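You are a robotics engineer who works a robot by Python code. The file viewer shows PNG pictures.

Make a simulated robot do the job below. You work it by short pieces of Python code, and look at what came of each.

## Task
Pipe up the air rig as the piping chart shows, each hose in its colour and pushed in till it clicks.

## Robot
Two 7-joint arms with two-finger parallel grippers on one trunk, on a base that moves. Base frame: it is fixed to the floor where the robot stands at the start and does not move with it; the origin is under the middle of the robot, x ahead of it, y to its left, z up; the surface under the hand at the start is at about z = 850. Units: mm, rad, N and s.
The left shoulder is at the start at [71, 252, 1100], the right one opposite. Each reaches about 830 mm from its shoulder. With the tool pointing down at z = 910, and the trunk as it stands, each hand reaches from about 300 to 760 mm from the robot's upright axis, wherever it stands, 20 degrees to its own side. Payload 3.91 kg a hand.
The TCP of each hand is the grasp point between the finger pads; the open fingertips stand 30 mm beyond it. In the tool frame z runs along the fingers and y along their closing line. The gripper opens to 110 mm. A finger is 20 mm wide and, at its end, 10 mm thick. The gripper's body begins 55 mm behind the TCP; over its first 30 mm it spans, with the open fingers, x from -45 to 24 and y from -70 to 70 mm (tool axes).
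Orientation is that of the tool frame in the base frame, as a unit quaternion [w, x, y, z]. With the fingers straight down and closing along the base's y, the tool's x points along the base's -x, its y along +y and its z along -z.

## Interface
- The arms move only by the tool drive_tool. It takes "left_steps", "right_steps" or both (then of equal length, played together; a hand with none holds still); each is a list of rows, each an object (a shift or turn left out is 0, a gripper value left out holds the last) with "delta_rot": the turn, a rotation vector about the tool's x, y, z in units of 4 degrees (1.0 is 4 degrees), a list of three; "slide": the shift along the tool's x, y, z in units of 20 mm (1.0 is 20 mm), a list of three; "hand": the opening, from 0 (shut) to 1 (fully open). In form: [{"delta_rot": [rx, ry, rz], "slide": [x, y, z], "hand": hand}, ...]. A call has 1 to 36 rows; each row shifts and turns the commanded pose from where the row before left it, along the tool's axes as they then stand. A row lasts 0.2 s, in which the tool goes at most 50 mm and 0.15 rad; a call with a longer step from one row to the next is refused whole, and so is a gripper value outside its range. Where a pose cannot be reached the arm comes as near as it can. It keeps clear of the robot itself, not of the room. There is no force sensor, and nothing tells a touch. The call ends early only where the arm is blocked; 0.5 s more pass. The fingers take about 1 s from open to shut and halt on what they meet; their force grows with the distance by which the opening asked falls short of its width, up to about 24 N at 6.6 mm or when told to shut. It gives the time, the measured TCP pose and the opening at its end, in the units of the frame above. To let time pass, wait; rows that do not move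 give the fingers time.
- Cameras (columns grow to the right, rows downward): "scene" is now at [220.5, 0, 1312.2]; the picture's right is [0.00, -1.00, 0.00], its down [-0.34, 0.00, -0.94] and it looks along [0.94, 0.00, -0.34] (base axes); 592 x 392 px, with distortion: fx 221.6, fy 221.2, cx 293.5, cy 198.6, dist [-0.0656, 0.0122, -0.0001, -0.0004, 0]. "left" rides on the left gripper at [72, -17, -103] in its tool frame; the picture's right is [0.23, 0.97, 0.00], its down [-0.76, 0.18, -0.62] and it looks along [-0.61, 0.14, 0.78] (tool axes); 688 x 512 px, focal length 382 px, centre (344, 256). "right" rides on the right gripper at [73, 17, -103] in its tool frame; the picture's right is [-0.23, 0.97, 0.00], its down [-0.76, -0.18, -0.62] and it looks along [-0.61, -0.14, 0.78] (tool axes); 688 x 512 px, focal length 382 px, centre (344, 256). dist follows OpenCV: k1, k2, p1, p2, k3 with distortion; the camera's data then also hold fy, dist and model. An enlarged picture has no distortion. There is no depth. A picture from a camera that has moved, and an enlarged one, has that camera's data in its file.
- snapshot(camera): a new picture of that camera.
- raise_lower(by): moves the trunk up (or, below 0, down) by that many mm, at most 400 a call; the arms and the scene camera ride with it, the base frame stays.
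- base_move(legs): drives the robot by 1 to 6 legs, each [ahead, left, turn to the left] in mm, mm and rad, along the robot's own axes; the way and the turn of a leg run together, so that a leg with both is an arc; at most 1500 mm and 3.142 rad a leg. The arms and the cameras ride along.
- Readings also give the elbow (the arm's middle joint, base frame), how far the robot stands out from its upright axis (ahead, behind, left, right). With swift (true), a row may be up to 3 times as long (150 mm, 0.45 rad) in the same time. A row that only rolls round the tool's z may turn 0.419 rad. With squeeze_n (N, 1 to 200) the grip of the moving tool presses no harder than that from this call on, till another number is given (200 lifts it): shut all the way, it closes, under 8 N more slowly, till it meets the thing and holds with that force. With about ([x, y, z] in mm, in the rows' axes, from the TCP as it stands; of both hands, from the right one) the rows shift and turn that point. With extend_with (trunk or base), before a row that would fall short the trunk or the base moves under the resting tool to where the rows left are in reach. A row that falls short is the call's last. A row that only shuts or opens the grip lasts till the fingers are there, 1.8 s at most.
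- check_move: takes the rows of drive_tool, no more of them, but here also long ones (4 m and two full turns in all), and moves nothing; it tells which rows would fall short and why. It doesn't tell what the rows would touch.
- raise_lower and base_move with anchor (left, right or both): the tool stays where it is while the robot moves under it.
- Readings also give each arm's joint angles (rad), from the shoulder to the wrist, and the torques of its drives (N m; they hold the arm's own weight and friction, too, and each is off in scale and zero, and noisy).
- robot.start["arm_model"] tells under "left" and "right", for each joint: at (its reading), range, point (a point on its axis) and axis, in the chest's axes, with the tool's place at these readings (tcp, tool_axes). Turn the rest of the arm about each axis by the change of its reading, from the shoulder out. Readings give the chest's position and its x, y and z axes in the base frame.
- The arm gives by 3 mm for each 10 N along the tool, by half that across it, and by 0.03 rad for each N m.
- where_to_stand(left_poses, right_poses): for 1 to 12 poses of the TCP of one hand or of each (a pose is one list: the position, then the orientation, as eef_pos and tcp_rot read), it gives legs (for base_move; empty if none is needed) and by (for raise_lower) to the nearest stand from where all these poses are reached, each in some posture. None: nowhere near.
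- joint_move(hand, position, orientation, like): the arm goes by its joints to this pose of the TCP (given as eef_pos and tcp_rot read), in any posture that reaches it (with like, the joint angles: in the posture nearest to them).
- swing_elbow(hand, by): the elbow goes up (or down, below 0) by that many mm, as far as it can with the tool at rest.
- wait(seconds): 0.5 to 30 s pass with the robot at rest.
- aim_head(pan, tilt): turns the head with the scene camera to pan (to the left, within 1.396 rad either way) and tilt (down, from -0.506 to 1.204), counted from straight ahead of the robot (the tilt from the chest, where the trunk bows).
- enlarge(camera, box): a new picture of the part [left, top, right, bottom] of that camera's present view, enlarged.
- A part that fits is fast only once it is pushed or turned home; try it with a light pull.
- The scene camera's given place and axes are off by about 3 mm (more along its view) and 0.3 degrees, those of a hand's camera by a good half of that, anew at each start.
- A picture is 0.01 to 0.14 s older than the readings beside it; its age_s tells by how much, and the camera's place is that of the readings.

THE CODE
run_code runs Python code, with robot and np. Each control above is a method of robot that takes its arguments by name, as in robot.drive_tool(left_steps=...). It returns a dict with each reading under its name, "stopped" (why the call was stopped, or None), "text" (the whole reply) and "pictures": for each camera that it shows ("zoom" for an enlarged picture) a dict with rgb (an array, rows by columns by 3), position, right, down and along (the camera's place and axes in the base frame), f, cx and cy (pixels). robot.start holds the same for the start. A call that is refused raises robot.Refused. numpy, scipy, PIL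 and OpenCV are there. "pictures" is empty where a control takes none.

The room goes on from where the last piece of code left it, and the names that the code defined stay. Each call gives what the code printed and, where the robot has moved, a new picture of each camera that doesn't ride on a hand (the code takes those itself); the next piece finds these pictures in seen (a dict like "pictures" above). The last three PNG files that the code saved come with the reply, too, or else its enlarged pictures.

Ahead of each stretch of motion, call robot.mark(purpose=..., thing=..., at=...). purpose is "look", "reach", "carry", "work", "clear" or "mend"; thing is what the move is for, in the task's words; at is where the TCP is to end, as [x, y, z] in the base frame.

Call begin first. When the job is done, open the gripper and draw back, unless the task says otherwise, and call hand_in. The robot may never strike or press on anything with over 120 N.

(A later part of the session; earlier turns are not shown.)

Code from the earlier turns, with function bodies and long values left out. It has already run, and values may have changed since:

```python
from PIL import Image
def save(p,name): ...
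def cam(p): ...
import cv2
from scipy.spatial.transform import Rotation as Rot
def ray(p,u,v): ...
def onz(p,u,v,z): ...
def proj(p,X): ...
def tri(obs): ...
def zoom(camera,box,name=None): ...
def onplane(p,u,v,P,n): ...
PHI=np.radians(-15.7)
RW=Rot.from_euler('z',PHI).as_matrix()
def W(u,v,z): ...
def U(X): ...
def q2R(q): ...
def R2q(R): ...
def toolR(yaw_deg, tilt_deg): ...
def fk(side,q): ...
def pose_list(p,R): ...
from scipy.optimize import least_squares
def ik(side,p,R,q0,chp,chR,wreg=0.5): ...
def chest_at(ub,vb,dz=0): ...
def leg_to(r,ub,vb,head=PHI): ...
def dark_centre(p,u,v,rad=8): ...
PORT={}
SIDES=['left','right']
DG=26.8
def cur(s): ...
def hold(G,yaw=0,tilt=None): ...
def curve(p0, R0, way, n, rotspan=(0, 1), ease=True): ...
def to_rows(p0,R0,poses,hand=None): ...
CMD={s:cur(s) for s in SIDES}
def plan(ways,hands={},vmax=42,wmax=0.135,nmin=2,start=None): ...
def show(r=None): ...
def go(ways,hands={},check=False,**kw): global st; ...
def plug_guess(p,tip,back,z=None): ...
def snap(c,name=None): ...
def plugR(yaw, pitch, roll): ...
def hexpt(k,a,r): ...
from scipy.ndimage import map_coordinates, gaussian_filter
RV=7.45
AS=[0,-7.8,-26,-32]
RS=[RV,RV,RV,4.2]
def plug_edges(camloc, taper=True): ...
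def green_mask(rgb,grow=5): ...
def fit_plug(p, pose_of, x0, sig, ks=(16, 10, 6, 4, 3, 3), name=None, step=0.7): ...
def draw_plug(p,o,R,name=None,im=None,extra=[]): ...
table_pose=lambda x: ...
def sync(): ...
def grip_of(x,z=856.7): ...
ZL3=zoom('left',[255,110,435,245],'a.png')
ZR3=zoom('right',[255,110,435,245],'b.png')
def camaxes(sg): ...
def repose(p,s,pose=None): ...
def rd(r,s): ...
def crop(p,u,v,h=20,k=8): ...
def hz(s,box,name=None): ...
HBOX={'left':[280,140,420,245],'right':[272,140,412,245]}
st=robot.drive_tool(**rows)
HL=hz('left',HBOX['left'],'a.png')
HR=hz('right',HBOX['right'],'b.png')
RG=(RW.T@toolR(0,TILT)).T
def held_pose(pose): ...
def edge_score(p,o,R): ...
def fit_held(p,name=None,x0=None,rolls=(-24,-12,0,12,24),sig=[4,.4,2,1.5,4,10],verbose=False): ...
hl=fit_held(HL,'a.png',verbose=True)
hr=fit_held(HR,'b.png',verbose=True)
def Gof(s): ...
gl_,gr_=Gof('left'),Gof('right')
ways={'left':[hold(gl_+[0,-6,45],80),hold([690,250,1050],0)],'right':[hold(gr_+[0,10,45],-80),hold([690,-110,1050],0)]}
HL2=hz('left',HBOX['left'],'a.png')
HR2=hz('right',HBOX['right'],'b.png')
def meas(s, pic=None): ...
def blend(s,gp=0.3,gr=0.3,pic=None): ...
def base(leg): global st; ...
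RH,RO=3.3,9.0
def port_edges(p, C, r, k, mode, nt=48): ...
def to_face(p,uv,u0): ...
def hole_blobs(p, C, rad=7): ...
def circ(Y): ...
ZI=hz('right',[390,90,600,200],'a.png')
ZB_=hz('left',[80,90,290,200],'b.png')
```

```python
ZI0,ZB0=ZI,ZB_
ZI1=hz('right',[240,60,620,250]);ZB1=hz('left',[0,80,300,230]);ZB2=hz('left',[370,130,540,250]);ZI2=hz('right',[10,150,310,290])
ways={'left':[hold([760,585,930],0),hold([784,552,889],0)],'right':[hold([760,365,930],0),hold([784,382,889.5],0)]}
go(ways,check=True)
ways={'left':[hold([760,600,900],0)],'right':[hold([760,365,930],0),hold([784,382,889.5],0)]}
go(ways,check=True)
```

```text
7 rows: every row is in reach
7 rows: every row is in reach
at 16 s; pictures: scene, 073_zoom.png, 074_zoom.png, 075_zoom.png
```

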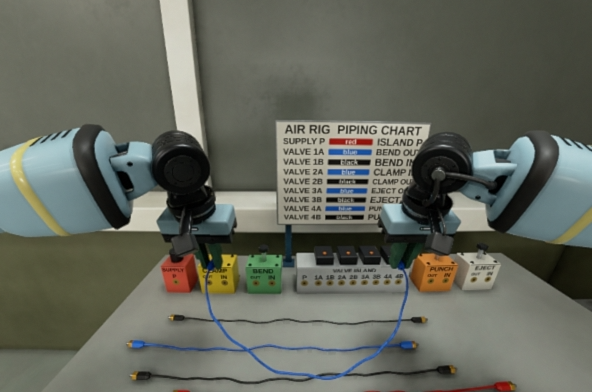

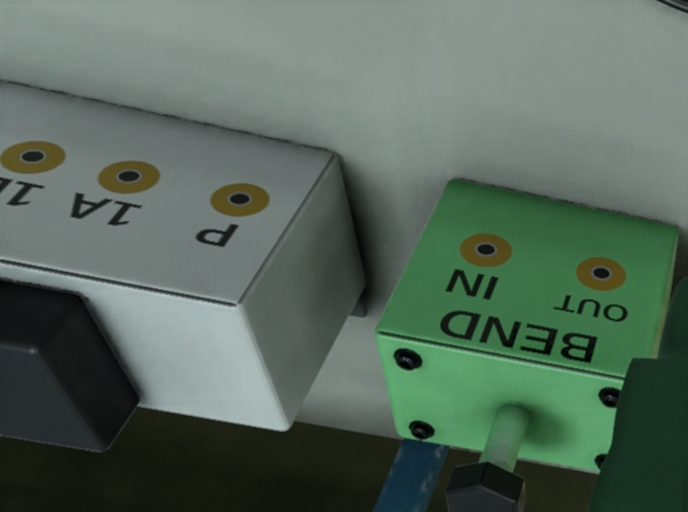

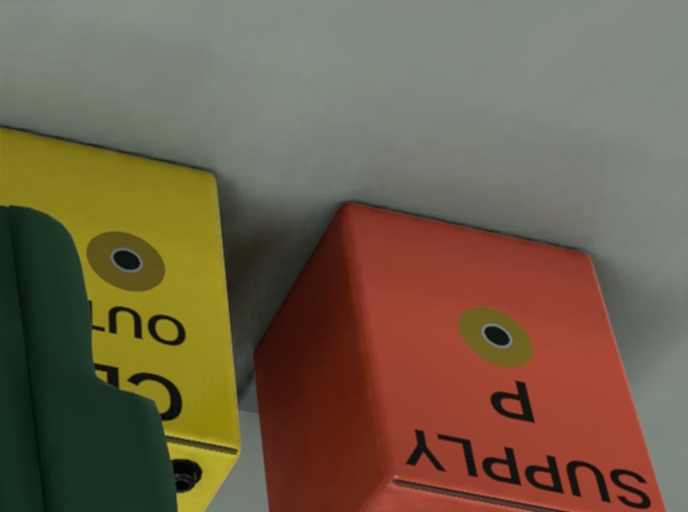

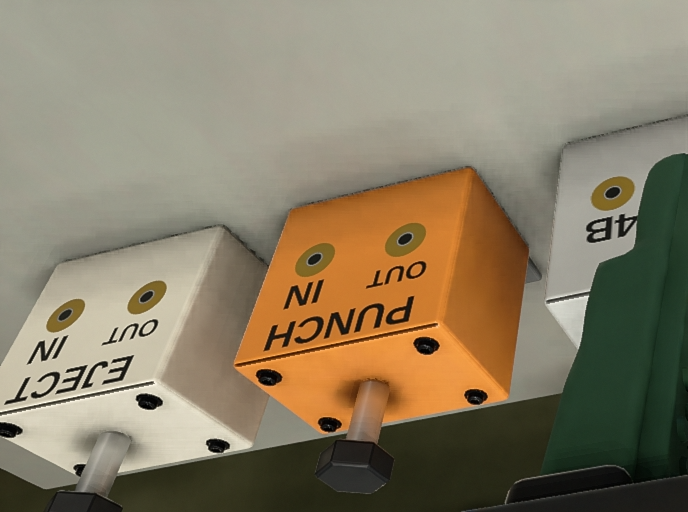

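```python
def find_port(p,k,off=np.zeros(3),rad=7):
    C,sc=hole_blobs(p,PORT[k]+off,rad)
    pt,ok,_=port_edges(p,C,3.15,.9,'hole')
    if ok.sum()<12: return None
    x,q_=circ(to_face(p,pt[ok],C[0])[:,1:])
    return proj(p,W(C[0],x[0],x[1])),sc,q_*ok.mean(),x[2]
obs=[]
for s_,p,ks,off in [('right',ZI0,['2B','2A','1B','1A','P'],[0,-3,-4]),('right',ZI2,['EI','EO','PI','PO','4B'],[0,-6,-3]),('left',ZB1,['1B','1A','P','BI','BO'],[0,-6,-3]),('left',ZB2,['CO','SUP'],[0,-6,-3])]:
    for k in ks:
        r_=find_port(p,k,np.array(off,float));print(s_,k,r_,to_face(p,r_[0],825).round(2));obs.append((s_,p,k,r_[0]))
free=['EI','EO','PI','PO','P','BI','BO','CO','SUP']
def dpose(pose,d):
    P_,R=pose;G=P_+R[:,2]*DG;Q=Rot.from_rotvec(W(*np.radians(d[3:6]))).as_matrix()
    return G+W(*d[:3])+Q@(P_-G),Q@R
def f(x):
    out=[];V={k:PORT[k].copy() for k in PORT}
    for i,k in enumerate(free): V[k][1]=x[12+i]
    for s_,p,k,uv in obs:
        d=x[:6] if s_=='left' else x[6:12]
        out+=list((proj(repose(p,s_,dpose(p['pose'],d)),W(*V[k]))-uv)/0.4)
    return np.r_[out,x[[3,4,5,9,10,11]]/0.3,(x[12+1]-x[12]-(x[12+3]-x[12+2]))/.05,(x[12+6]-x[12+5]-(x[12+3]-x[12+2]))/.05]
s=least_squares(f,np.r_[np.zeros(12),[PORT[k][1] for k in free]]);print(s.x[:6],s.x[6:12],dict(zip(free,s.x[12:].round(2))),np.std(s.fun))
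```

```text
right 2B (array([ 70.61 , 312.428]), 0.9797056317329407, np.float64(0.9166666666666666), np.float64(3.208670404008443)) [[825.   286.24 886.35]]
right 2A (array([189.145, 285.979]), 0.9806327223777771, np.float64(0.9583333333333334), np.float64(3.1748821564572745)) [[825.   318.77 886.13]]
right 1B (array([311.215, 258.728]), 0.9816484451293945, np.float64(0.9791666666666666), np.float64(3.210083287114509)) [[825.   351.34 885.9 ]]
right 1A (array([437.06 , 230.622]), 0.9831979274749756, np.float64(0.9791666666666666), np.float64(3.2325033144236706)) [[825.   383.98 885.67]]
right P (array([591.713, 196.123]), 0.9832776188850403, np.float64(0.9791666666666666), np.float64(3.2318828145482015)) [[825.   422.85 885.41]]
right EI (array([ 64.59, 314.5 ]), 0.9513827562332153, np.float64(0.7916666666666666), np.float64(2.953572911034051)) [[ 825.   -111.23  888.99]]
right EO (array([146.185, 296.383]), 0.9380165338516235, np.float64(0.5208333333333334), np.float64(2.9483974969829765)) [[825.   -67.67 888.76]]
right PI (array([314.189, 258.584]), 0.9455243349075317, np.float64(0.7083333333333334), np.float64(2.940255394685421)) [[825.    17.73 887.98]]
right PO (array([404.724, 238.52 ]), 0.9505828022956848, np.float64(0.7083333333333334), np.float64(2.9514029834611737)) [[825.    61.62 887.77]]
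right 4B (array([612.147, 192.294]), 0.9559521675109863, np.float64(0.7916666666666666), np.float64(2.9631788673774926)) [[825.   156.83 887.16]]
left 1B (array([ 32.414, 155.959]), 0.9439120888710022, np.float64(0.7291666666666666), np.float64(2.985225729456017)) [[825.   347.28 887.47]]
left 1A (array([128.481, 175.745]), 0.9413752555847168, np.float64(0.7291666666666666), np.float64(2.958915518663943)) [[825.  379.4 887.4]]
left P (array([239.31 , 198.535]), 0.9374867081642151, np.float64(0.9375), np.float64(2.928165526228677)) [[825.   417.6  887.29]]
left BI (array([485.606, 249.004]), 0.9303592443466187, np.float64(0.6875), np.float64(2.842483448934216)) [[825.   507.15 886.92]]
left BO (array([600.926, 272.714]), 0.9275369048118591, np.float64(0.7083333333333334), np.float64(2.8293539810177832)) [[825.   551.5  886.79]]
left CO (array([126.178, 259.6  ]), 0.9601386785507202, np.float64(0.9166666666666666), np.float64(3.060495393192749)) [[825.   683.09 886.37]]
left SUP (array([496.504, 335.383]), 0.9572727084159851, np.float64(0.9375), np.float64(3.052545704294882)) [[825.   777.55 885.96]]
[ 2.335  5.464  0.777  0.013  0.    -0.167] [ 3.122  5.191 -0.126 -0.071  0.    -0.398] {'EI': np.float64(-106.21), 'EO': np.float64(-62.31), 'PI': np.float64(23.39), 'PO': np.float64(67.3), 'P': np.float64(424.02), 'BI': np.float64(513.03), 'BO': np.float64(556.94), 'CO': np.float64(687.23), 'SUP': np.float64(780.45)} 0.26807916038078383
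at 16 s; pictures: none, as the robot has not moved
```

```python
for k,v in dict(P=424,BI=513,BO=557,CI=643.2,CO=687.2,SUP=780.45,PO=67.3,PI=23.35,EO=-62.3,EI=-106.25).items(): PORT[k][1]=v
SH=np.array([2.7,5.3,0.3])
for k in PORT: PORT[k]=PORT[k]-SH
CMD['left']=dpose(CMD['left'],s.x[:6]-np.r_[SH,0,0,0]);CMD['right']=dpose(CMD['right'],s.x[6:12]-np.r_[SH,0,0,0])
FULL={s_:{k:v for k,v in snap(s_).items() if k!='rgb'} for s_ in SIDES}
def body_v(s,u): return 268+(u-30)*0.157 if s=='left' else 268+(658-u)*0.157
def locate(s,rad=5,apply=True,verbose=False,maxn=6,skip=()):
    full=repose(snap(s),s);gm=green_mask(full['rgb'],2);G=Gof(s);cand=[]
    for k in PORT:
        if k in skip: continue
        if (W(*PORT[k])-full['position'])@full['along']<60: continue
        uv=proj(full,W(*PORT[k]))
        if 14<uv[0]<674 and 14<uv[1]<body_v(s,uv[0])-6 and (k in('BO','BI') or not gm[int(uv[1]),int(uv[0])]): cand.append((abs(PORT[k][1]-G[1]),k,uv))
    obs=[];p=None
    for _,k,uv in sorted(cand,key=lambda c:c[0]):
        if len(obs)>=maxn: break
        c=np.clip(uv,[58,43],[630,469]);p=hz(s,[c[0]-58,c[1]-43,c[0]+58,c[1]+43])
        r_=find_port(p,k,rad=rad)
        if verbose: print(k,None if r_ is None else (np.round(r_[1:],2),(to_face(p,r_[0],PORT[k][0])[0]-PORT[k]).round(2)))
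        if r_ is not None and r_[1]>0.85 and r_[2]>0.55 and 2.7<r_[3]<3.5: obs.append((p,k,r_[0]))
    if not obs: print(s,'no ports');return None
    def f(d): return np.r_[np.concatenate([(proj(repose(p,s,dpose(p['pose'],d)),W(*PORT[k]))-uv)/1.0 for p,k,uv in obs]),d[:3]/3,d[3:]/[.25,.05,.25]]
    o=least_squares(f,np.zeros(6),loss='soft_l1',f_scale=2)
    print(s,'ports',[k for _,k,_ in obs],'shift',o.x.round(2),'res',np.abs(o.fun[:-6]).max().round(1))
    if apply: CMD[s]=dpose(CMD[s],o.x)
    return o.x
STEM=9.0
HELD={'left':np.array([15.2,0.3,0.1,0.8,-0.5,0]),'right':np.array([15.2,0.15,0.4,-0.2,-0.8,0])}
def at_port(s,k,gap,d=(0,0,0)):
    # tool pose with the held plug square to port k and its collar 'gap' mm from the face
    h=HELD[s];Q=plugR(h[3],h[4],0).T;G=PORT[k]+np.array(d)+[-gap,0,0]-Q@h[:3]
    R=RW@Q@RG.T;return W(*G)-R[:,2]*DG,R
ways={'left':[at_port('left','BO',50,(0,15,40)),at_port('left','BO',20)],'right':[at_port('right','1A',50,(0,-22,40)),at_port('right','1A',20)]}
robot.mark(purpose="carry",thing="blue hose to VALVE 1A and BEND OUT",at=[float(x) for x in ways['right'][-1][0]])
go(ways,vmax=32)
save(snap('left'),'a.png');save(snap('right'),'b.png')
for s_ in SIDES: locate(s_,verbose=True)
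```

```text
left G [789.7 552.3 889.1] err [ 2.59  0.65 -0.39] [0.02 0.06 0.03] w 13.9 q [ 2.18  0.28 -1.74  1.18  1.49 -1.3   0.92]
right G [787.6 381.9 888.7] err [ 0.36  1.39 -0.48] [ 0.08 -0.32  0.18] w 13.7 q [ 2.16  0.23 -1.72  1.16 -1.68  1.31 -2.19]
t 18.8 stopped None
BO (array([0.9 , 0.83, 3.27]), array([ 0.  , -0.07, -0.62]))
BI (array([0.96, 1.  , 3.28]), array([ 0.  , -0.54, -0.53]))
CI (array([0.98, 0.98, 3.27]), array([ 0.  ,  0.93, -0.85]))
CO (array([0.98, 0.98, 3.26]), array([ 0.  ,  1.71, -0.98]))
left ports ['BO', 'BI', 'CI', 'CO'] shift [ 1.47  0.33 -0.47  0.02  0.   -0.16] res 0.7
P (array([0.97, 1.  , 3.27]), array([ 0.  , -1.75,  1.58]))
2A (array([0.98, 1.  , 3.25]), array([ 0.  , -1.73,  1.8 ]))
2B (array([0.98, 1.  , 3.24]), array([ 0.  , -1.64,  1.86]))
BI (array([0.97, 1.  , 3.28]), array([ 0.  , -1.41,  1.35]))
3A (array([0.98, 1.  , 3.24]), array([ 0.  , -1.52,  1.94]))
3B (array([0.98, 1.  , 3.23]), array([ 0.  , -1.35,  2.  ]))
right ports ['P', '2A', '2B', 'BI', '3A', '3B'] shift [ 0.11  1.86 -1.73  0.02  0.   -0.16] res 0.2
at 19 s; pictures: scene, a.png, b.png
```

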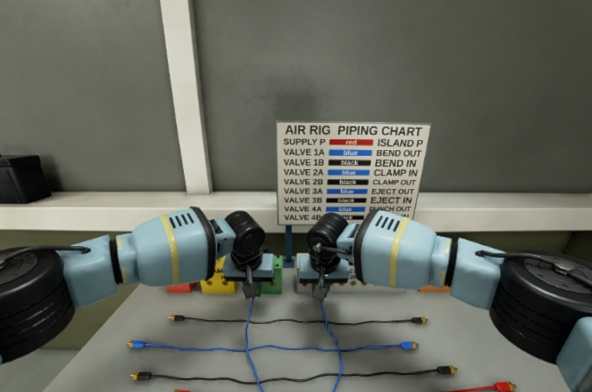

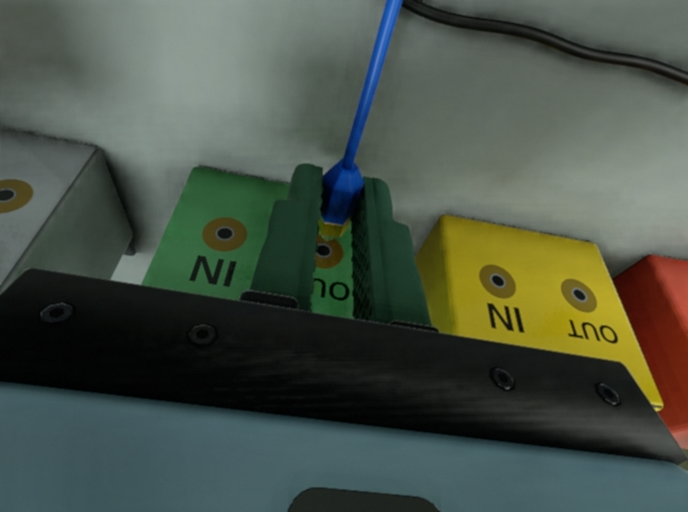

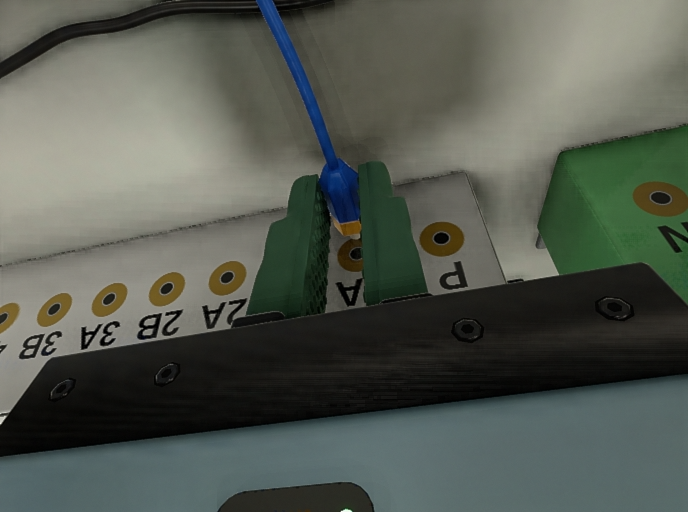

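```python
HBOX={'left':[275,150,405,270],'right':[280,150,410,270]}
def tip_err(s,k,h=None):
    o,R=held_pose(CMD[s])(HELD[s] if h is None else h);o=U(o);a=U(R[:,0]);e=o+a*STEM-PORT[k]
    return e.round(2),np.degrees([np.arctan2(a[1],a[0]),np.arcsin(a[2])]).round(2)
HL3=hz('left',HBOX['left']);HR3=hz('right',HBOX['right'])
hl3=fit_held(HL3,'a.png',x0=HELD['left']);hr3=fit_held(HR3,'b.png',x0=HELD['right'])
print(tip_err('left','BO'),tip_err('left','BO',hl3));print(tip_err('right','1A'),tip_err('right','1A',hr3))
zoom('scene',[225,270,345,330],'c.png');
```

```text
held [13.96 -0.05  1.17  0.64 -1.2  -2.65] score 1.06 0.89
held [17.2  -0.41 -1.36 -0.56  0.02  2.97] score 1.08 0.86
(array([-9.53,  0.26, -0.47]), array([-0.16, -0.  ])) (array([-10.79,  -0.09,   0.48]), array([-0.32, -0.7 ]))
(array([-10.89,   1.8 ,  -1.73]), array([-0.16, -0.  ])) (array([-8.87,  1.18, -3.33]), array([-0.52,  0.82]))
at 19 s; pictures: a.png, b.png, c.png
```

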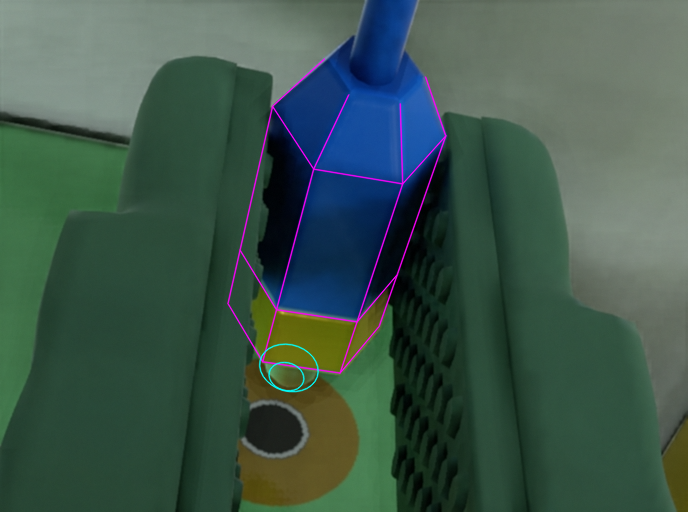

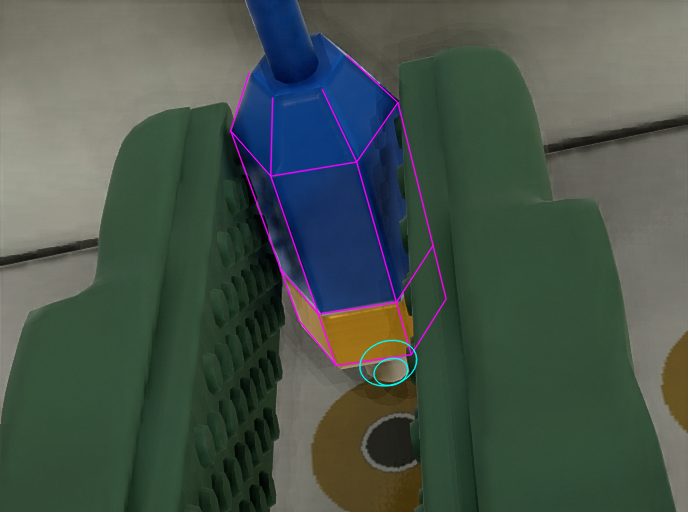

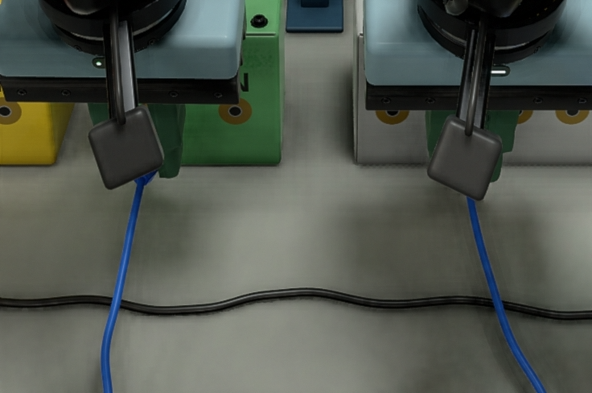

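```python
TG={'left':'BO','right':'1A'}
robot.mark(purpose="work",thing="push blue hose into VALVE 1A and BEND OUT",at=[float(x) for x in at_port('right','1A',0)[0]])
go({s:[at_port(s,TG[s],11)] for s in SIDES},vmax=6)
for s_ in SIDES: locate(s_);print(tip_err(s_,TG[s_]))
def view(s,name=None):
    p=hz(s,HBOX[s]);im=p['rgb'].copy();C=PORT[TG[s]]
    for r_ in (3.25,9.5):
        c=proj(p,np.array([W(C[0],C[1]+r_*np.cos(t),C[2]+r_*np.sin(t)) for t in np.linspace(0,2*np.pi,40)]));cv2.polylines(im,[(c*16).astype(np.int32)],True,(255,60,60),1,cv2.LINE_AA,4)
    if name: Image.fromarray(im).save(name)
    return p
VL=view('left','a.png');VR=view('right','b.png')
```

```text
left G [796.5 552.3 889.2] err [ 0.46  0.61 -0.29] [-0.07  0.16  0.59] w 13.9 q [ 2.17  0.26 -1.73  1.14  1.49 -1.31  0.9 ]
right G [795.7 380.4 889.9] err [-0.51 -0.17  0.72] [ 0.1  -0.32  0.07] w 13.7 q [ 2.16  0.21 -1.71  1.11 -1.67  1.31 -2.22]
t 19.7 stopped None
left ports ['BI', 'CI', 'CO'] shift [-1.51  0.4   0.03 -0.11 -0.    0.19] res 0.1
(array([-3.51,  0.48,  0.03]), array([ 0.19, -0.  ]))
right ports ['P', '2A', '2B', '3A', '3B'] shift [-0.38 -0.07  1.11  0.06 -0.   -0.16] res 0.1
(array([-2.38, -0.14,  1.11]), array([-0.16,  0.  ]))
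at 20 s; pictures: scene, a.png, b.png
```

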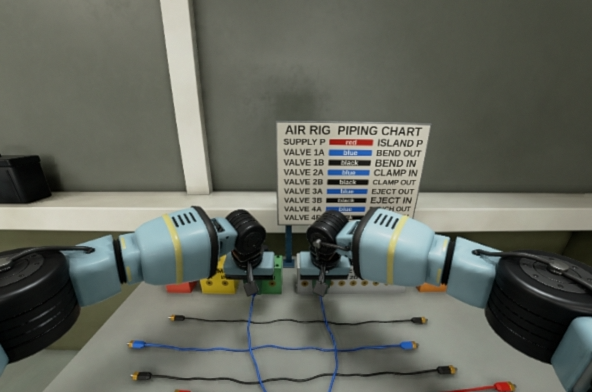

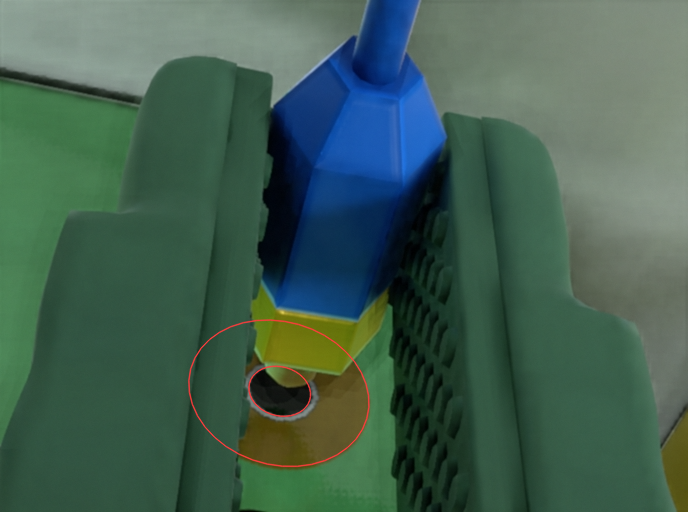

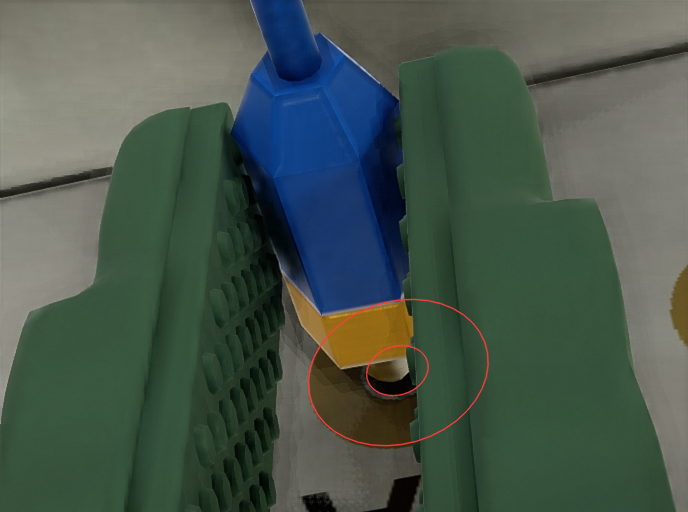

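```python
def straight(specs,hand=None,**kw):
    # specs: {side:[poses]}, one row per pose
    global st
    n=max(len(v) for v in specs.values());rows={}
    for s,ps in specs.items():
        ps=list(ps)+[ps[-1]]*(n-len(ps));rows[s+'_steps']=to_rows(*CMD[s],ps,hand.get(s) if isinstance(hand,dict) else hand);CMD[s]=ps[-1]
    st=robot.drive_tool(**rows,**kw);show()
tq0={s:np.array(st[s+'_joint torques']) for s in SIDES}
straight({s:[at_port(s,TG[s],g) for g in (10.5,8.5,6,3,0,-2,-3.2)] for s in SIDES})
for s_ in SIDES:
    d=locate(s_,apply=False);print(s_,np.array(st[s_+'_joint torques'])-tq0[s_])
VL=hz('left',HBOX['left'],'a.png');VR=hz('right',HBOX['right'],'b.png')
```

```text
left G [805.  552.5 889.3] err [-4.97  0.79 -0.09] [0.17 0.65 0.05] w 13.9 q [ 2.17  0.22 -1.76  1.04  1.54 -1.29  0.83]
right G [805.5 381.  890.5] err [-4.58  0.39  1.42] [0.13 0.41 0.8 ] w 13.7 q [ 2.15  0.17 -1.72  1.   -1.64  1.31 -2.3 ]
t 21.2 stopped None
left ports ['BI', 'CI'] shift [-6.13  0.36  0.29  0.16 -0.   -0.1 ] res 0.1
left [ 2.31  1.02  0.15 -3.06 -1.57  1.82  0.02]
right ports ['P', '2A', '2B', '3A'] shift [-5.59  0.01  0.51 -0.06 -0.    0.43] res 0.4
right [ 2.4   0.53  0.62 -2.12 -1.28 -1.27 -0.05]
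at 21 s; pictures: scene, a.png, b.png
```

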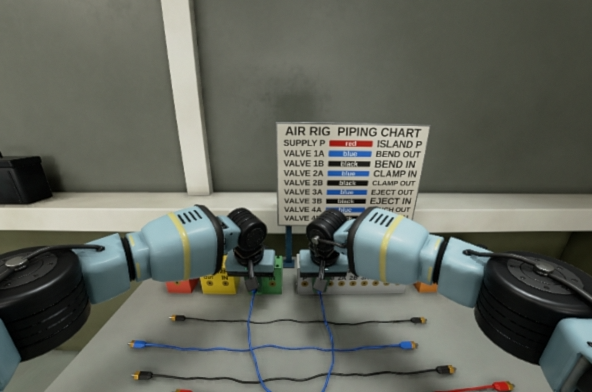

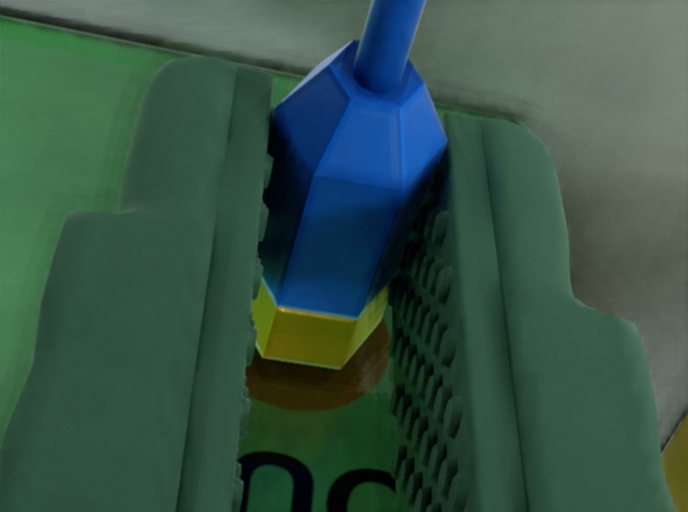

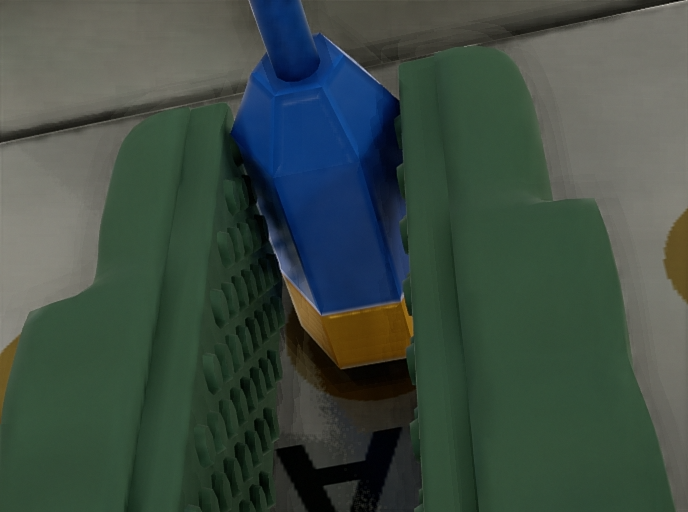

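```python
def force(s,r=None,t0=None):
    # force on the hand from the change of the joint torques (rig frame)
    r=r or st;q=np.array(r[s+'_joint angles']);chR=np.array(r['chest axes']).T;p,R,_=fk(s,q);G=p+R[:,2]*DG;J=[]
    for i in range(7):
        dq=q.copy();dq[i]+=1e-4;p2,R2,_=fk(s,dq);J.append((p2+R2[:,2]*DG-G)/1e-4/1000)
    J=U(np.array(J)@chR.T);dt=np.array(r[s+'_joint torques'])-(tq0[s] if t0 is None else t0);w=np.array([.3,.3,.4,.5,2,2,1])
    return np.linalg.lstsq(J*w[:,None],dt*w,rcond=None)[0].round(1)
print([force(s) for s in SIDES])
straight({s:[at_port(s,TG[s],g) for g in (-5.2,-7)] for s in SIDES})
for s_ in SIDES:
    d=locate(s_,apply=False);print(s_,force(s_))
VL=hz('left',HBOX['left'],'a.png');VR=hz('right',HBOX['right'],'b.png')
```

```text
[array([12. , -1. , -0.8]), array([8.5, 0.5, 1. ])]
left G [810.2 553.3 890.1] err [-3.67  1.5   0.71] [0.3  0.56 0.07] w 13.9 q [ 2.17  0.21 -1.76  1.01  1.54 -1.29  0.81]
right G [808.  381.4 890.7] err [-5.63  0.96  1.72] [-0.25  1.04  0.4 ] w 13.7 q [ 2.15  0.16 -1.71  0.97 -1.64  1.32 -2.32]
t 22.0 stopped None
left ports ['BI', 'CI'] shift [-6.1   0.36  0.16  0.21 -0.   -0.15] res 0.1
left [10.7 -2.1  0.3]
right no ports
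right [14.9  2.1  1.6]
at 22 s; pictures: scene, a.png, b.png
```

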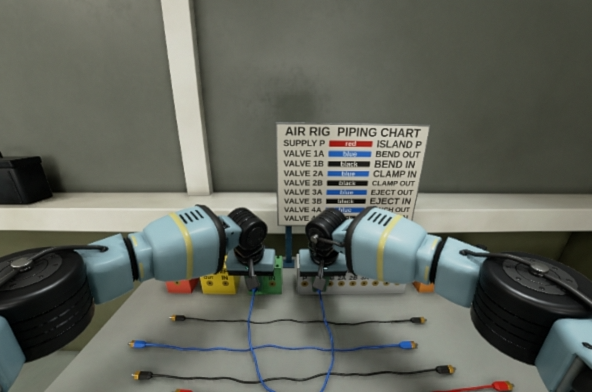

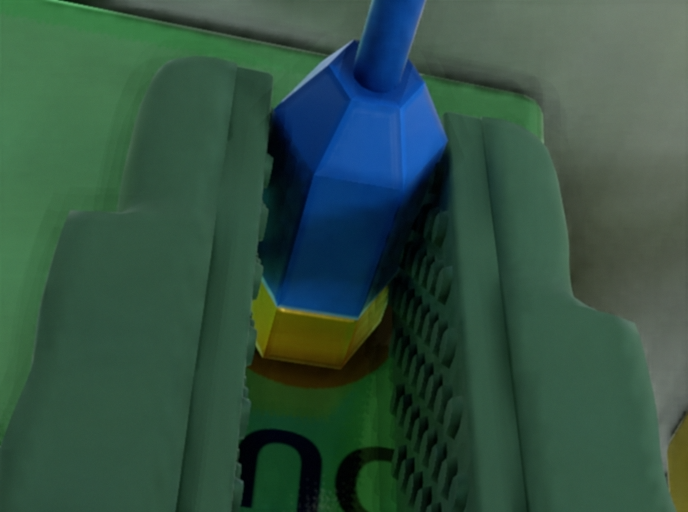

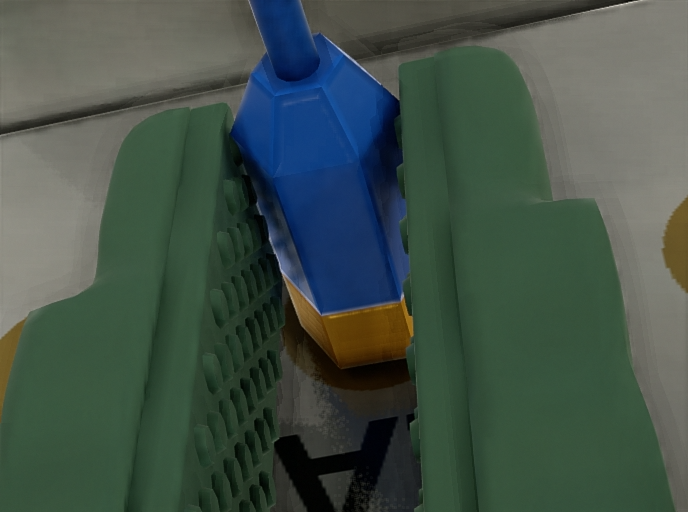

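```python
def seat(s,guess=0.):
    # true hand pose against the ports, starting from the pose with the collar 'guess' mm off the face
    keep=CMD[s];CMD[s]=at_port(s,TG[s],guess);locate(s,rad=6);e=tip_err(s,TG[s])[0];true=CMD[s];CMD[s]=keep
    print('  ',s,'collar gap',round(STEM-e[0],2),'off',e[1:],'force',force(s));return STEM-e[0],true
for s_ in SIDES: seat(s_)
straight({s:[at_port(s,TG[s],g) for g in (-8.5,-10)] for s in SIDES})
for s_ in SIDES: seat(s_)
VL=hz('left',HBOX['left'],'a.png');VR=hz('right',HBOX['right'],'b.png')
```

```text
left ports ['BI', 'CI', 'CO'] shift [ 0.81  0.41  0.23  0.13 -0.   -0.24] res 0.2
   left collar gap -0.81 off [0.31 0.23] force [10.7 -2.1  0.3]
right ports ['P', '2A', '2B', '3A', '3B'] shift [-0.93  0.1   0.61 -0.15 -0.    0.25] res 0.1
   right collar gap 0.94 off [0.2  0.61] force [14.9  2.1  1.6]
left G [810.1 553.1 890.3] err [-6.52  1.33  0.91] [0.24 1.02 0.08] w 13.9 q [ 2.17  0.2  -1.75  0.99  1.54 -1.3   0.8 ]
right G [808.  381.4 890.8] err [-8.57  1.08  1.82] [-0.4   1.25  0.38] w 13.7 q [ 2.14  0.15 -1.71  0.96 -1.63  1.32 -2.33]
t 22.7 stopped None
left ports ['BI', 'CI', 'CO'] shift [ 0.81  0.41  0.29  0.19 -0.   -0.24] res 0.1
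   left collar gap -0.81 off [0.31 0.29] force [18.3 -3.   0. ]
right ports ['P', '2A', '2B', '3A', '3B'] shift [-0.92  0.16  0.66 -0.42 -0.    0.2 ] res 0.1
   right collar gap 0.92 off [0.25 0.66] force [17.5  2.5  2.3]
at 23 s; pictures: scene, a.png, b.png
```

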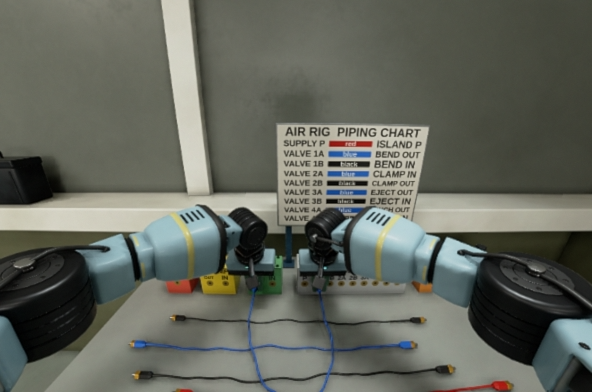

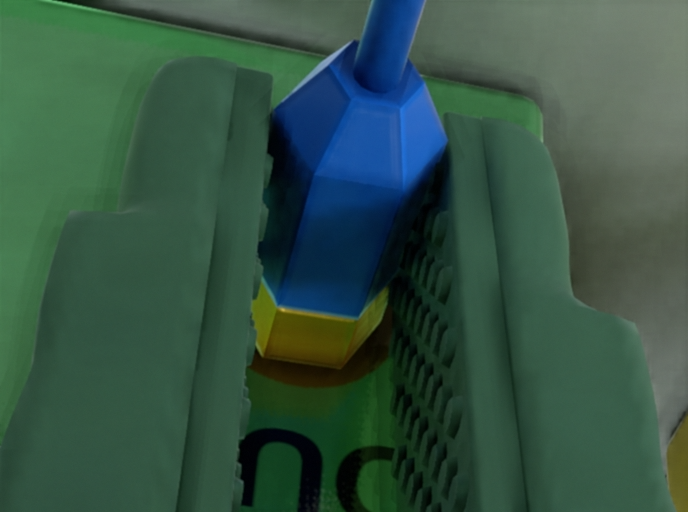

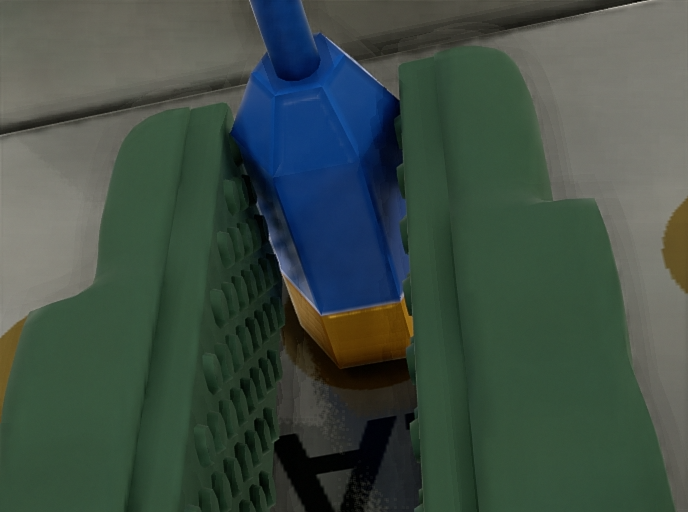

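```python
robot.mark(purpose="work",thing="light pull on the blue hose's plugs",at=[float(x) for x in at_port('right','1A',4)[0]])
straight({s:[at_port(s,TG[s],g) for g in (-5,0,g1)] for s,g1 in [('left',3.2),('right',4.9)]})
for s_ in SIDES: seat(s_)
VL=hz('left',HBOX['left'],'a.png');VR=hz('right',HBOX['right'],'b.png')
```

```text
left G [810.1 553.1 889.8] err [6.12 1.48 0.31] [-0.08 -0.18  0.13] w 13.9 q [ 2.17  0.24 -1.75  1.07  1.52 -1.28  0.85]
right G [806.5 381.  889.2] err [4.02 0.43 0.02] [ 0.05 -0.67  0.75] w 13.7 q [ 2.16  0.2  -1.72  1.06 -1.66  1.3  -2.26]
t 23.7 stopped None
left ports ['BI', 'CI', 'CO'] shift [ 0.88  0.39  0.12 -0.04 -0.   -0.14] res 0.3
   left collar gap -0.88 off [0.33 0.12] force [-5.3 -0.1  0.6]
right ports ['P', '2A', '2B', '3A', '3B'] shift [-1.22 -0.    0.48 -0.03 -0.    0.45] res 0.2
   right collar gap 1.22 off [0.19 0.48] force [-8.5 -2.8  2. ]
at 24 s; pictures: scene, a.png, b.png
```

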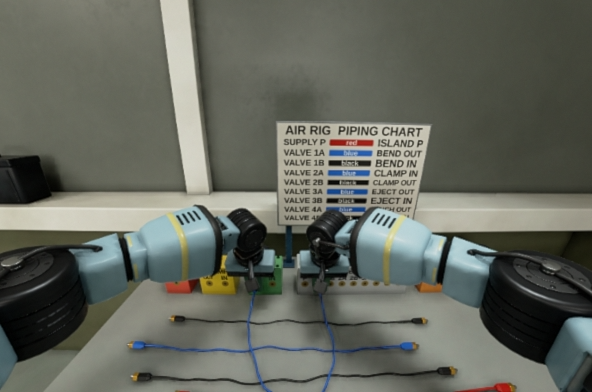

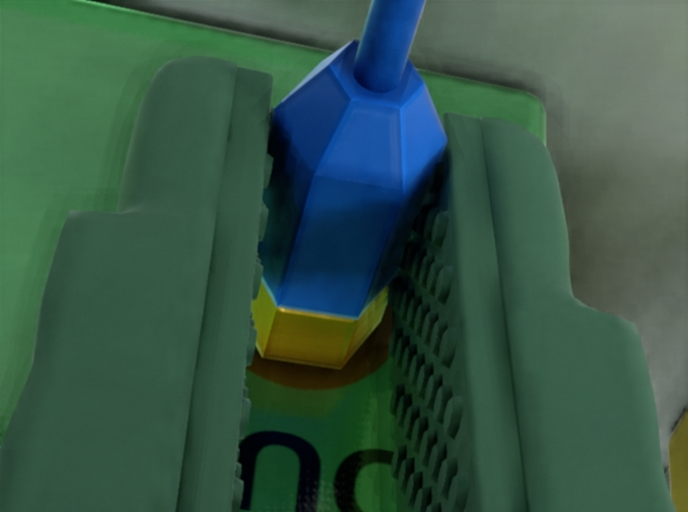

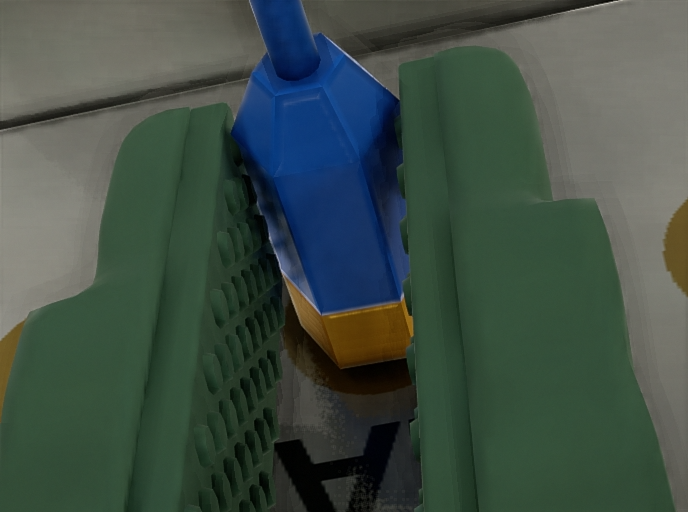

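```python
robot.mark(purpose="look",thing="the remaining hoses",at=[float(x) for x in CMD['right'][0]])
st=robot.aim_head(pan=0.0,tilt=0.85);print(st['head pan, tilt'],st['stopped'])
S2=snap('scene')
for nm,G in [('A',(735,725)),('A',(735,135)),('C',(665,780)),('D',(612,730)),('I',(408,690))]: print(nm,proj(S2,W(*G,856)))
```

```text
[0.0, 0.848] None
A [192.088 185.43 ]
A [413.033 185.361]
C [162.058 205.693]
D [174.207 223.471]
I [157.448 320.642]
at 25 s; pictures: scene
```

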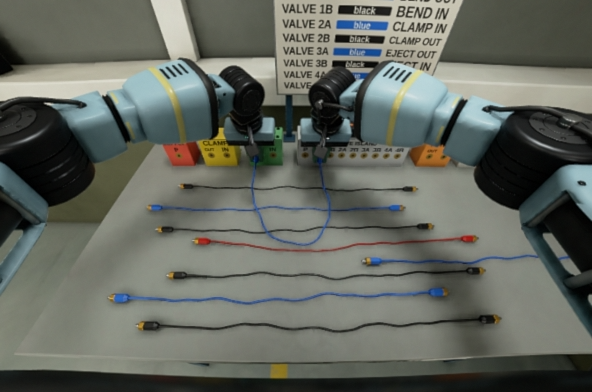

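```python
def plug_edges(camloc,taper=True):
    V=np.array([[hexpt(k,a,r) for k in range(6)] for a,r in zip(AS,RS)])
    vis=np.zeros((3,6),bool)
    for j in range(3):
        for k in range(6):
            a,b,c=V[j,k],V[j,(k+1)%6],V[j+1,k];n=np.cross(b-a,c-a);cen=(a+b)/2
            if n[1:]@cen[1:]<0:n=-n
            d=camloc-cen;vis[j,k]=n@d/np.linalg.norm(n)/np.linalg.norm(d)>0.03
    E=[]
    for k in range(6):
        if vis[0,k] or camloc[0]>0: E.append((V[0,k],V[0,(k+1)%6],2.))
        if vis[0,k]: E.append((V[1,k],V[1,(k+1)%6],2.))
        if vis[1,k] or vis[2,k]: E.append((V[2,k],V[2,(k+1)%6],.5))
        for j in range(3):
            if vis[j,k] and vis[j,k-1]: E.append((V[j,k],V[j+1,k],[.1,.05,.02][j]))
            elif vis[j,k] or vis[j,k-1]: E.append((V[j,k],V[j+1,k],[3,1,.3][j]))
    return E
RS=[RV,RV,RV,4.6]
def brass(rgb):
    f=cv2.GaussianBlur(rgb,(0,0),1).astype(float)+1
    return (f[...,1]>0.52*f[...,0])&(f[...,1]<1.02*f[...,0])&(f[...,2]<0.62*f[...,1])&(f[...,0]>45)
def collar(p,guess,rad=14):
    m=cv2.morphologyEx(brass(p['rgb']).astype(np.uint8),cv2.MORPH_CLOSE,np.ones((5,5),np.uint8))
    n,lab,stt,cen=cv2.connectedComponentsWithStats(m);best=None
    for i in range(1,n):
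        X=U(onz(p,*cen[i],guess[2]+2))
        if np.linalg.norm(X[:2]-guess[:2])<rad and (best is None or stt[i,4]>best[0]): best=(stt[i,4],X)
    return None if best is None else best[1]
PL={}
for nm,(ul,ur) in dict(A=((182,187),(414,189)),C=((152,207),(401,208)),D=((160,229),(430,226)),E=((197,241),(474,239)),F=((367,261),None),G=((172,275),(482,271)),H=((112,298),(445,292)),I=((141,325),(497,319))).items():
    for s_,uv,sg in [('left',ul,1),('right',ur,-1)]:
        if uv is None: continue
        p=zoom('scene',[uv[0]-24+sg*5,uv[1]-16,uv[0]+24+sg*5,uv[1]+16]);g=U(onz(S2,*uv,856.5));c=collar(p,g,18)
        x,q_,n_=fit_plug(p,table_pose,[c[0],c[1]+sg*4,856.5,sg*90,0,0],[5,5,.01,8,.05,.2],ks=(8,6,4,3));PL[nm,s_]=x;print(nm,s_,c.round(1),x[:4].round(1),q_)
for nm,p,s_,g in [('ZL3',ZL3,'left',None),('FL',F_left,'left',None),('ZR3',ZR3,'right',None),('FR',F_right,'right',None)]:
    p=repose(p,s_,hold([0,0,0]));print(nm,fit_plug(p,held_pose(p['pose']),[15.5,2.3 if s_=='left' else 1,-1,0,0,0],[5,5,5,3,.3,.5]))
```

```text
A left [729.7 750.2 858.5] [732.  752.8 856.5  88. ] 0.79
A right [719.  138.5 858.5] [719.9 136.1 856.5 -91. ] 0.86
C left [657.7 808.  858.5] [659.3 809.7 856.5  88.7] 0.88
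C right [656.3 193.9 858.5] [658.  191.5 856.5 -89.3] 0.92
D left [594.  756.6 858.5] [595.2 758.6 856.5  90.7] 0.94
D right [602.1 143.4 858.5] [603.5 141.4 856.5 -89.1] 0.82
E left [565.8 663.6 858.5] [567.6 666.  856.5  86.5] 0.82
E right [568.2  53.  858.5] [569.8  51.3 856.5 -87.8] 0.73
F left [519.2 306.5 858.5] [520.4 310.2 856.5  89.9] 0.86
G left [488.  692.  858.5] [488.1 694.1 856.5  88.8] 0.7
G right [493.   79.  858.5] [493.2  75.1 856.5 -88.2] 0.73
H left [442.5 789.3 858.5] [443.5 793.3 856.5  90.3] 0.58
H right [454.8 173.6 858.5] [455.7 171.5 856.5 -89.4] 0.83
I left [398.9 714.4 858.5] [399.5 716.5 856.5  90.7] 0.92
I right [405.2  99.9 858.5] [405.8  98.4 856.5 -89.4] 0.68
ZL3 (array([14.48 ,  2.24 , -1.244,  0.399, -0.914,  0.024]), 0.86, 180)
FL (array([12.873,  2.06 ,  0.187,  0.374, -1.78 , -0.207]), 0.78, 181)
ZR3 (array([25.208, -1.105, -8.842, -0.257,  2.43 , 15.979]), 0.74, 164)
FR (array([17.972,  0.72 , -2.982,  0.138,  0.913,  8.947]), 0.75, 151)
at 25 s; pictures: 207_zoom.png, 208_zoom.png, 209_zoom.png
```

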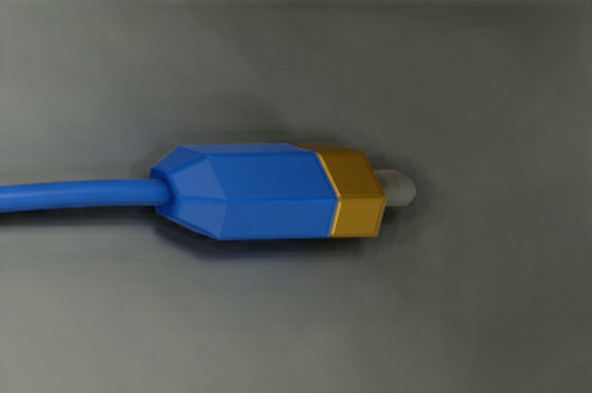

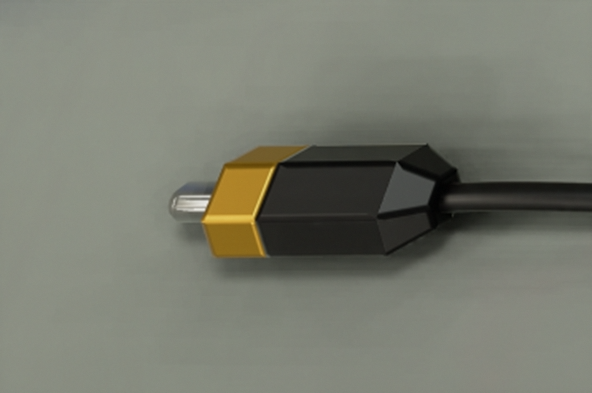

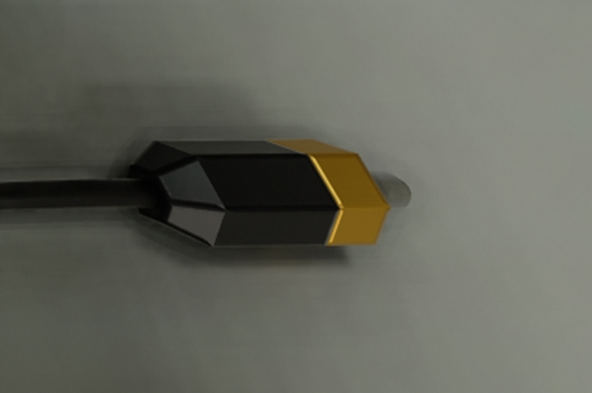

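```python
def fit_plug(p,pose_of,x0,sig,ks=(16,10,6,4,3,3),name=None,step=0.7,xp=None):
    x=np.array(x0,float);xp=x.copy() if xp is None else np.array(xp,float);sig=np.array(sig,float)
    im=np.sqrt(p['rgb'].astype(float)+6);H,Wd=im.shape[:2];gm=green_mask(p['rgb'],4) if p.get('pose') is not None else np.zeros((H,Wd),bool)
    for k in ks:
        sm=np.stack([gaussian_filter(im[...,c],max(1.0,k/6)) for c in range(3)],-1)
        o,R=pose_of(x);E=plug_edges(R.T@(np.array(p['position'])-o))
        X=[];D=[];Wt=[]
        for a,b,w in E:
            m=max(3,int(np.linalg.norm(b-a)/step))
            for t in np.linspace(.15,.85,m): X.append(a+t*(b-a));D.append((b-a)/np.linalg.norm(b-a));Wt.append(w)
        X=np.array(X);D=np.array(D);Wt=np.array(Wt)
        uv=proj(p,o+X@R.T);t=proj(p,o+(X+.2*D)@R.T)-uv;t/=np.linalg.norm(t,axis=1)[:,None];n=np.c_[-t[:,1],t[:,0]]
        off=np.arange(-k-1,k+1.01,.25);prof=0
        for dt in (-2,0,2):
            S=uv[:,None]+off[None,:,None]*n[:,None]+dt*t[:,None]
            prof=prof+np.stack([map_coordinates(sm[...,c],[S[...,1],S[...,0]],order=1,mode='nearest') for c in range(3)],-1)/3
        d=prof[:,8:]-prof[:,:-8];dm=d.mean(2,keepdims=True);g=np.sqrt((0.5*dm[...,0])**2*3+4*((d-dm)**2).sum(2));oo=off[4:-4]  # colour counts more than brightness
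        i=np.argmax(g*np.exp(-0.5*(oo/(k*1.2))**2),1);gb=g[np.arange(len(i)),i];tg=uv+oo[i][:,None]*n
        ui=np.clip(tg.round().astype(int),0,[Wd-1,H-1]);u0=np.clip(uv.round().astype(int),0,[Wd-1,H-1])
        ok=(~gm[ui[:,1],ui[:,0]])&(~gm[u0[:,1],u0[:,0]])&(uv[:,0]>3)&(uv[:,0]<Wd-4)&(uv[:,1]>3)&(uv[:,1]<H-4)
        w=np.sqrt(Wt*np.clip(gb/0.7,0,1))*ok*0.35
        def r(x):
            o,R=pose_of(x);return ((proj(p,o+X@R.T)-tg)*n).sum(1)
        for it in range(4):
            r0=r(x);J=np.stack([(r(x+1e-3*np.eye(6)[j])-r0)/1e-3 for j in range(6)],1);ww=w/np.sqrt(1+(r0/max(1.2,k/2.5))**2)
            A=np.r_[J*ww[:,None],np.diag(1/sig)];x=x+np.linalg.lstsq(A,np.r_[-r0*ww,(xp-x)/sig],rcond=None)[0]
    res=np.abs(r(x))[w>.2]
    if name: draw_plug(p,*pose_of(x),name)
    return x,round(float(np.mean(res<1.5)),2),int((w>.2).sum())
def fit_near(p,x0,sig,name=None,xp=None):
    # slide the start along the plug and across it, keep the best fit
    f=held_pose(p['pose']);best=None
    c=[(edge_score(p,*f(np.array(x0)+[da,dy,0,0,0,0])),da,dy) for da in np.arange(-3,3.1,.5) for dy in (np.arange(-3,3.1,.5) if sig[1]>1 else [0])]
    _,da,dy=max(c)
    return fit_plug(p,f,np.array(x0)+[da,dy,0,0,0,0],sig,ks=(8,6,4,3,3),name=name,xp=x0 if xp is None else xp)
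_es=edge_score
def edge_score(p,o,R):
    if '_es' not in p:
        im=np.sqrt(p['rgb'].astype(float)+6);p['_es']=(np.stack([gaussian_filter(im[...,c],2) for c in range(3)],-1),green_mask(p['rgb']))
    sm,gm=p['_es'];H,Wd=gm.shape;tot=0;ws=0
    for a,b,w in plug_edges(R.T@(np.array(p['position'])-o)):
        if w<.4: continue
        t=np.linspace(.1,.9,max(3,int(np.linalg.norm(b-a)/1.2)));uv=proj(p,o+(a+np.outer(t,b-a))@R.T);d=uv[-1]-uv[0];n=np.array([-d[1],d[0]])/np.linalg.norm(d)
        ui=np.clip(uv.round().astype(int),0,[Wd-1,H-1]);ok=~gm[ui[:,1],ui[:,0]]
        smp=lambda S:np.stack([map_coordinates(sm[...,c],[S[:,1],S[:,0]],order=1,mode='nearest') for c in range(3)],-1)
        d=smp(uv+3*n)-smp(uv-3*n);dm=d.mean(1,keepdims=True);g=np.sqrt(.75*dm[:,0]**2+4*((d-dm)**2).sum(1));tot+=(w*np.minimum(g,4)*ok).sum();ws+=(w*ok).sum()
    return tot/max(ws,1)
for nm,p,s_,fn in [('ZL3',ZL3,'left',None),('FL',F_left,'left','a.png'),('ZR3',ZR3,'right',None),('FR',F_right,'right','b.png')]:
    p=repose(p,s_,hold([0,0,0]));print(nm,fit_near(p,[15,0,-.5,0,0,0],[5,5,5,3,.2,.3],fn))
for nm,p,s_ in [('HL',HL,'left'),('HL2',HL2,'left'),('HL3',HL3,'left'),('VL',VL,'left'),('HR',HR,'right'),('HR2',HR2,'right'),('HR3',HR3,'right'),('VR',VR,'right')]:
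    print(nm,fit_near(p,[15,0,0,0,0,0],[5,.9,5,1,.3,3]))
```

```text
ZL3 (array([15.578,  2.474, -1.907,  0.51 , -0.015, -0.003]), 0.88, 164)
FL (array([16.545,  2.546, -2.646,  0.149, -0.036, -0.011]), 0.74, 163)
ZR3 (array([13.929, -0.651,  0.879, -0.474, -0.154, -0.129]), 0.79, 164)
FR (array([14.112, -0.73 ,  0.22 , -0.446, -0.175, -0.16 ]), 0.8, 158)
HL (array([15.654,  0.296, -0.113,  0.738, -0.069, -1.22 ]), 0.83, 117)
HL2 (array([17.232,  0.613, -1.486,  1.018, -0.062, -1.674]), 0.75, 103)
HL3 (array([16.662,  0.28 , -0.953,  0.386, -0.013, -1.18 ]), 0.89, 70)
VL (array([18.377,  0.66 , -2.811,  0.454, -0.137, -1.205]), 0.71, 78)
HR (array([17.468, -0.231, -1.45 , -0.1  ,  0.02 ,  0.982]), 0.9, 107)
HR2 (array([17.723, -0.367, -1.612, -0.476,  0.032,  1.189]), 0.93, 90)
HR3 (array([18.1  , -0.397, -2.01 , -0.184, -0.015,  0.671]), 0.97, 90)
VR (array([16.568, -0.164, -0.504, -0.423,  0.044,  0.754]), 0.94, 83)
at 25 s; pictures: a.png, b.png
```

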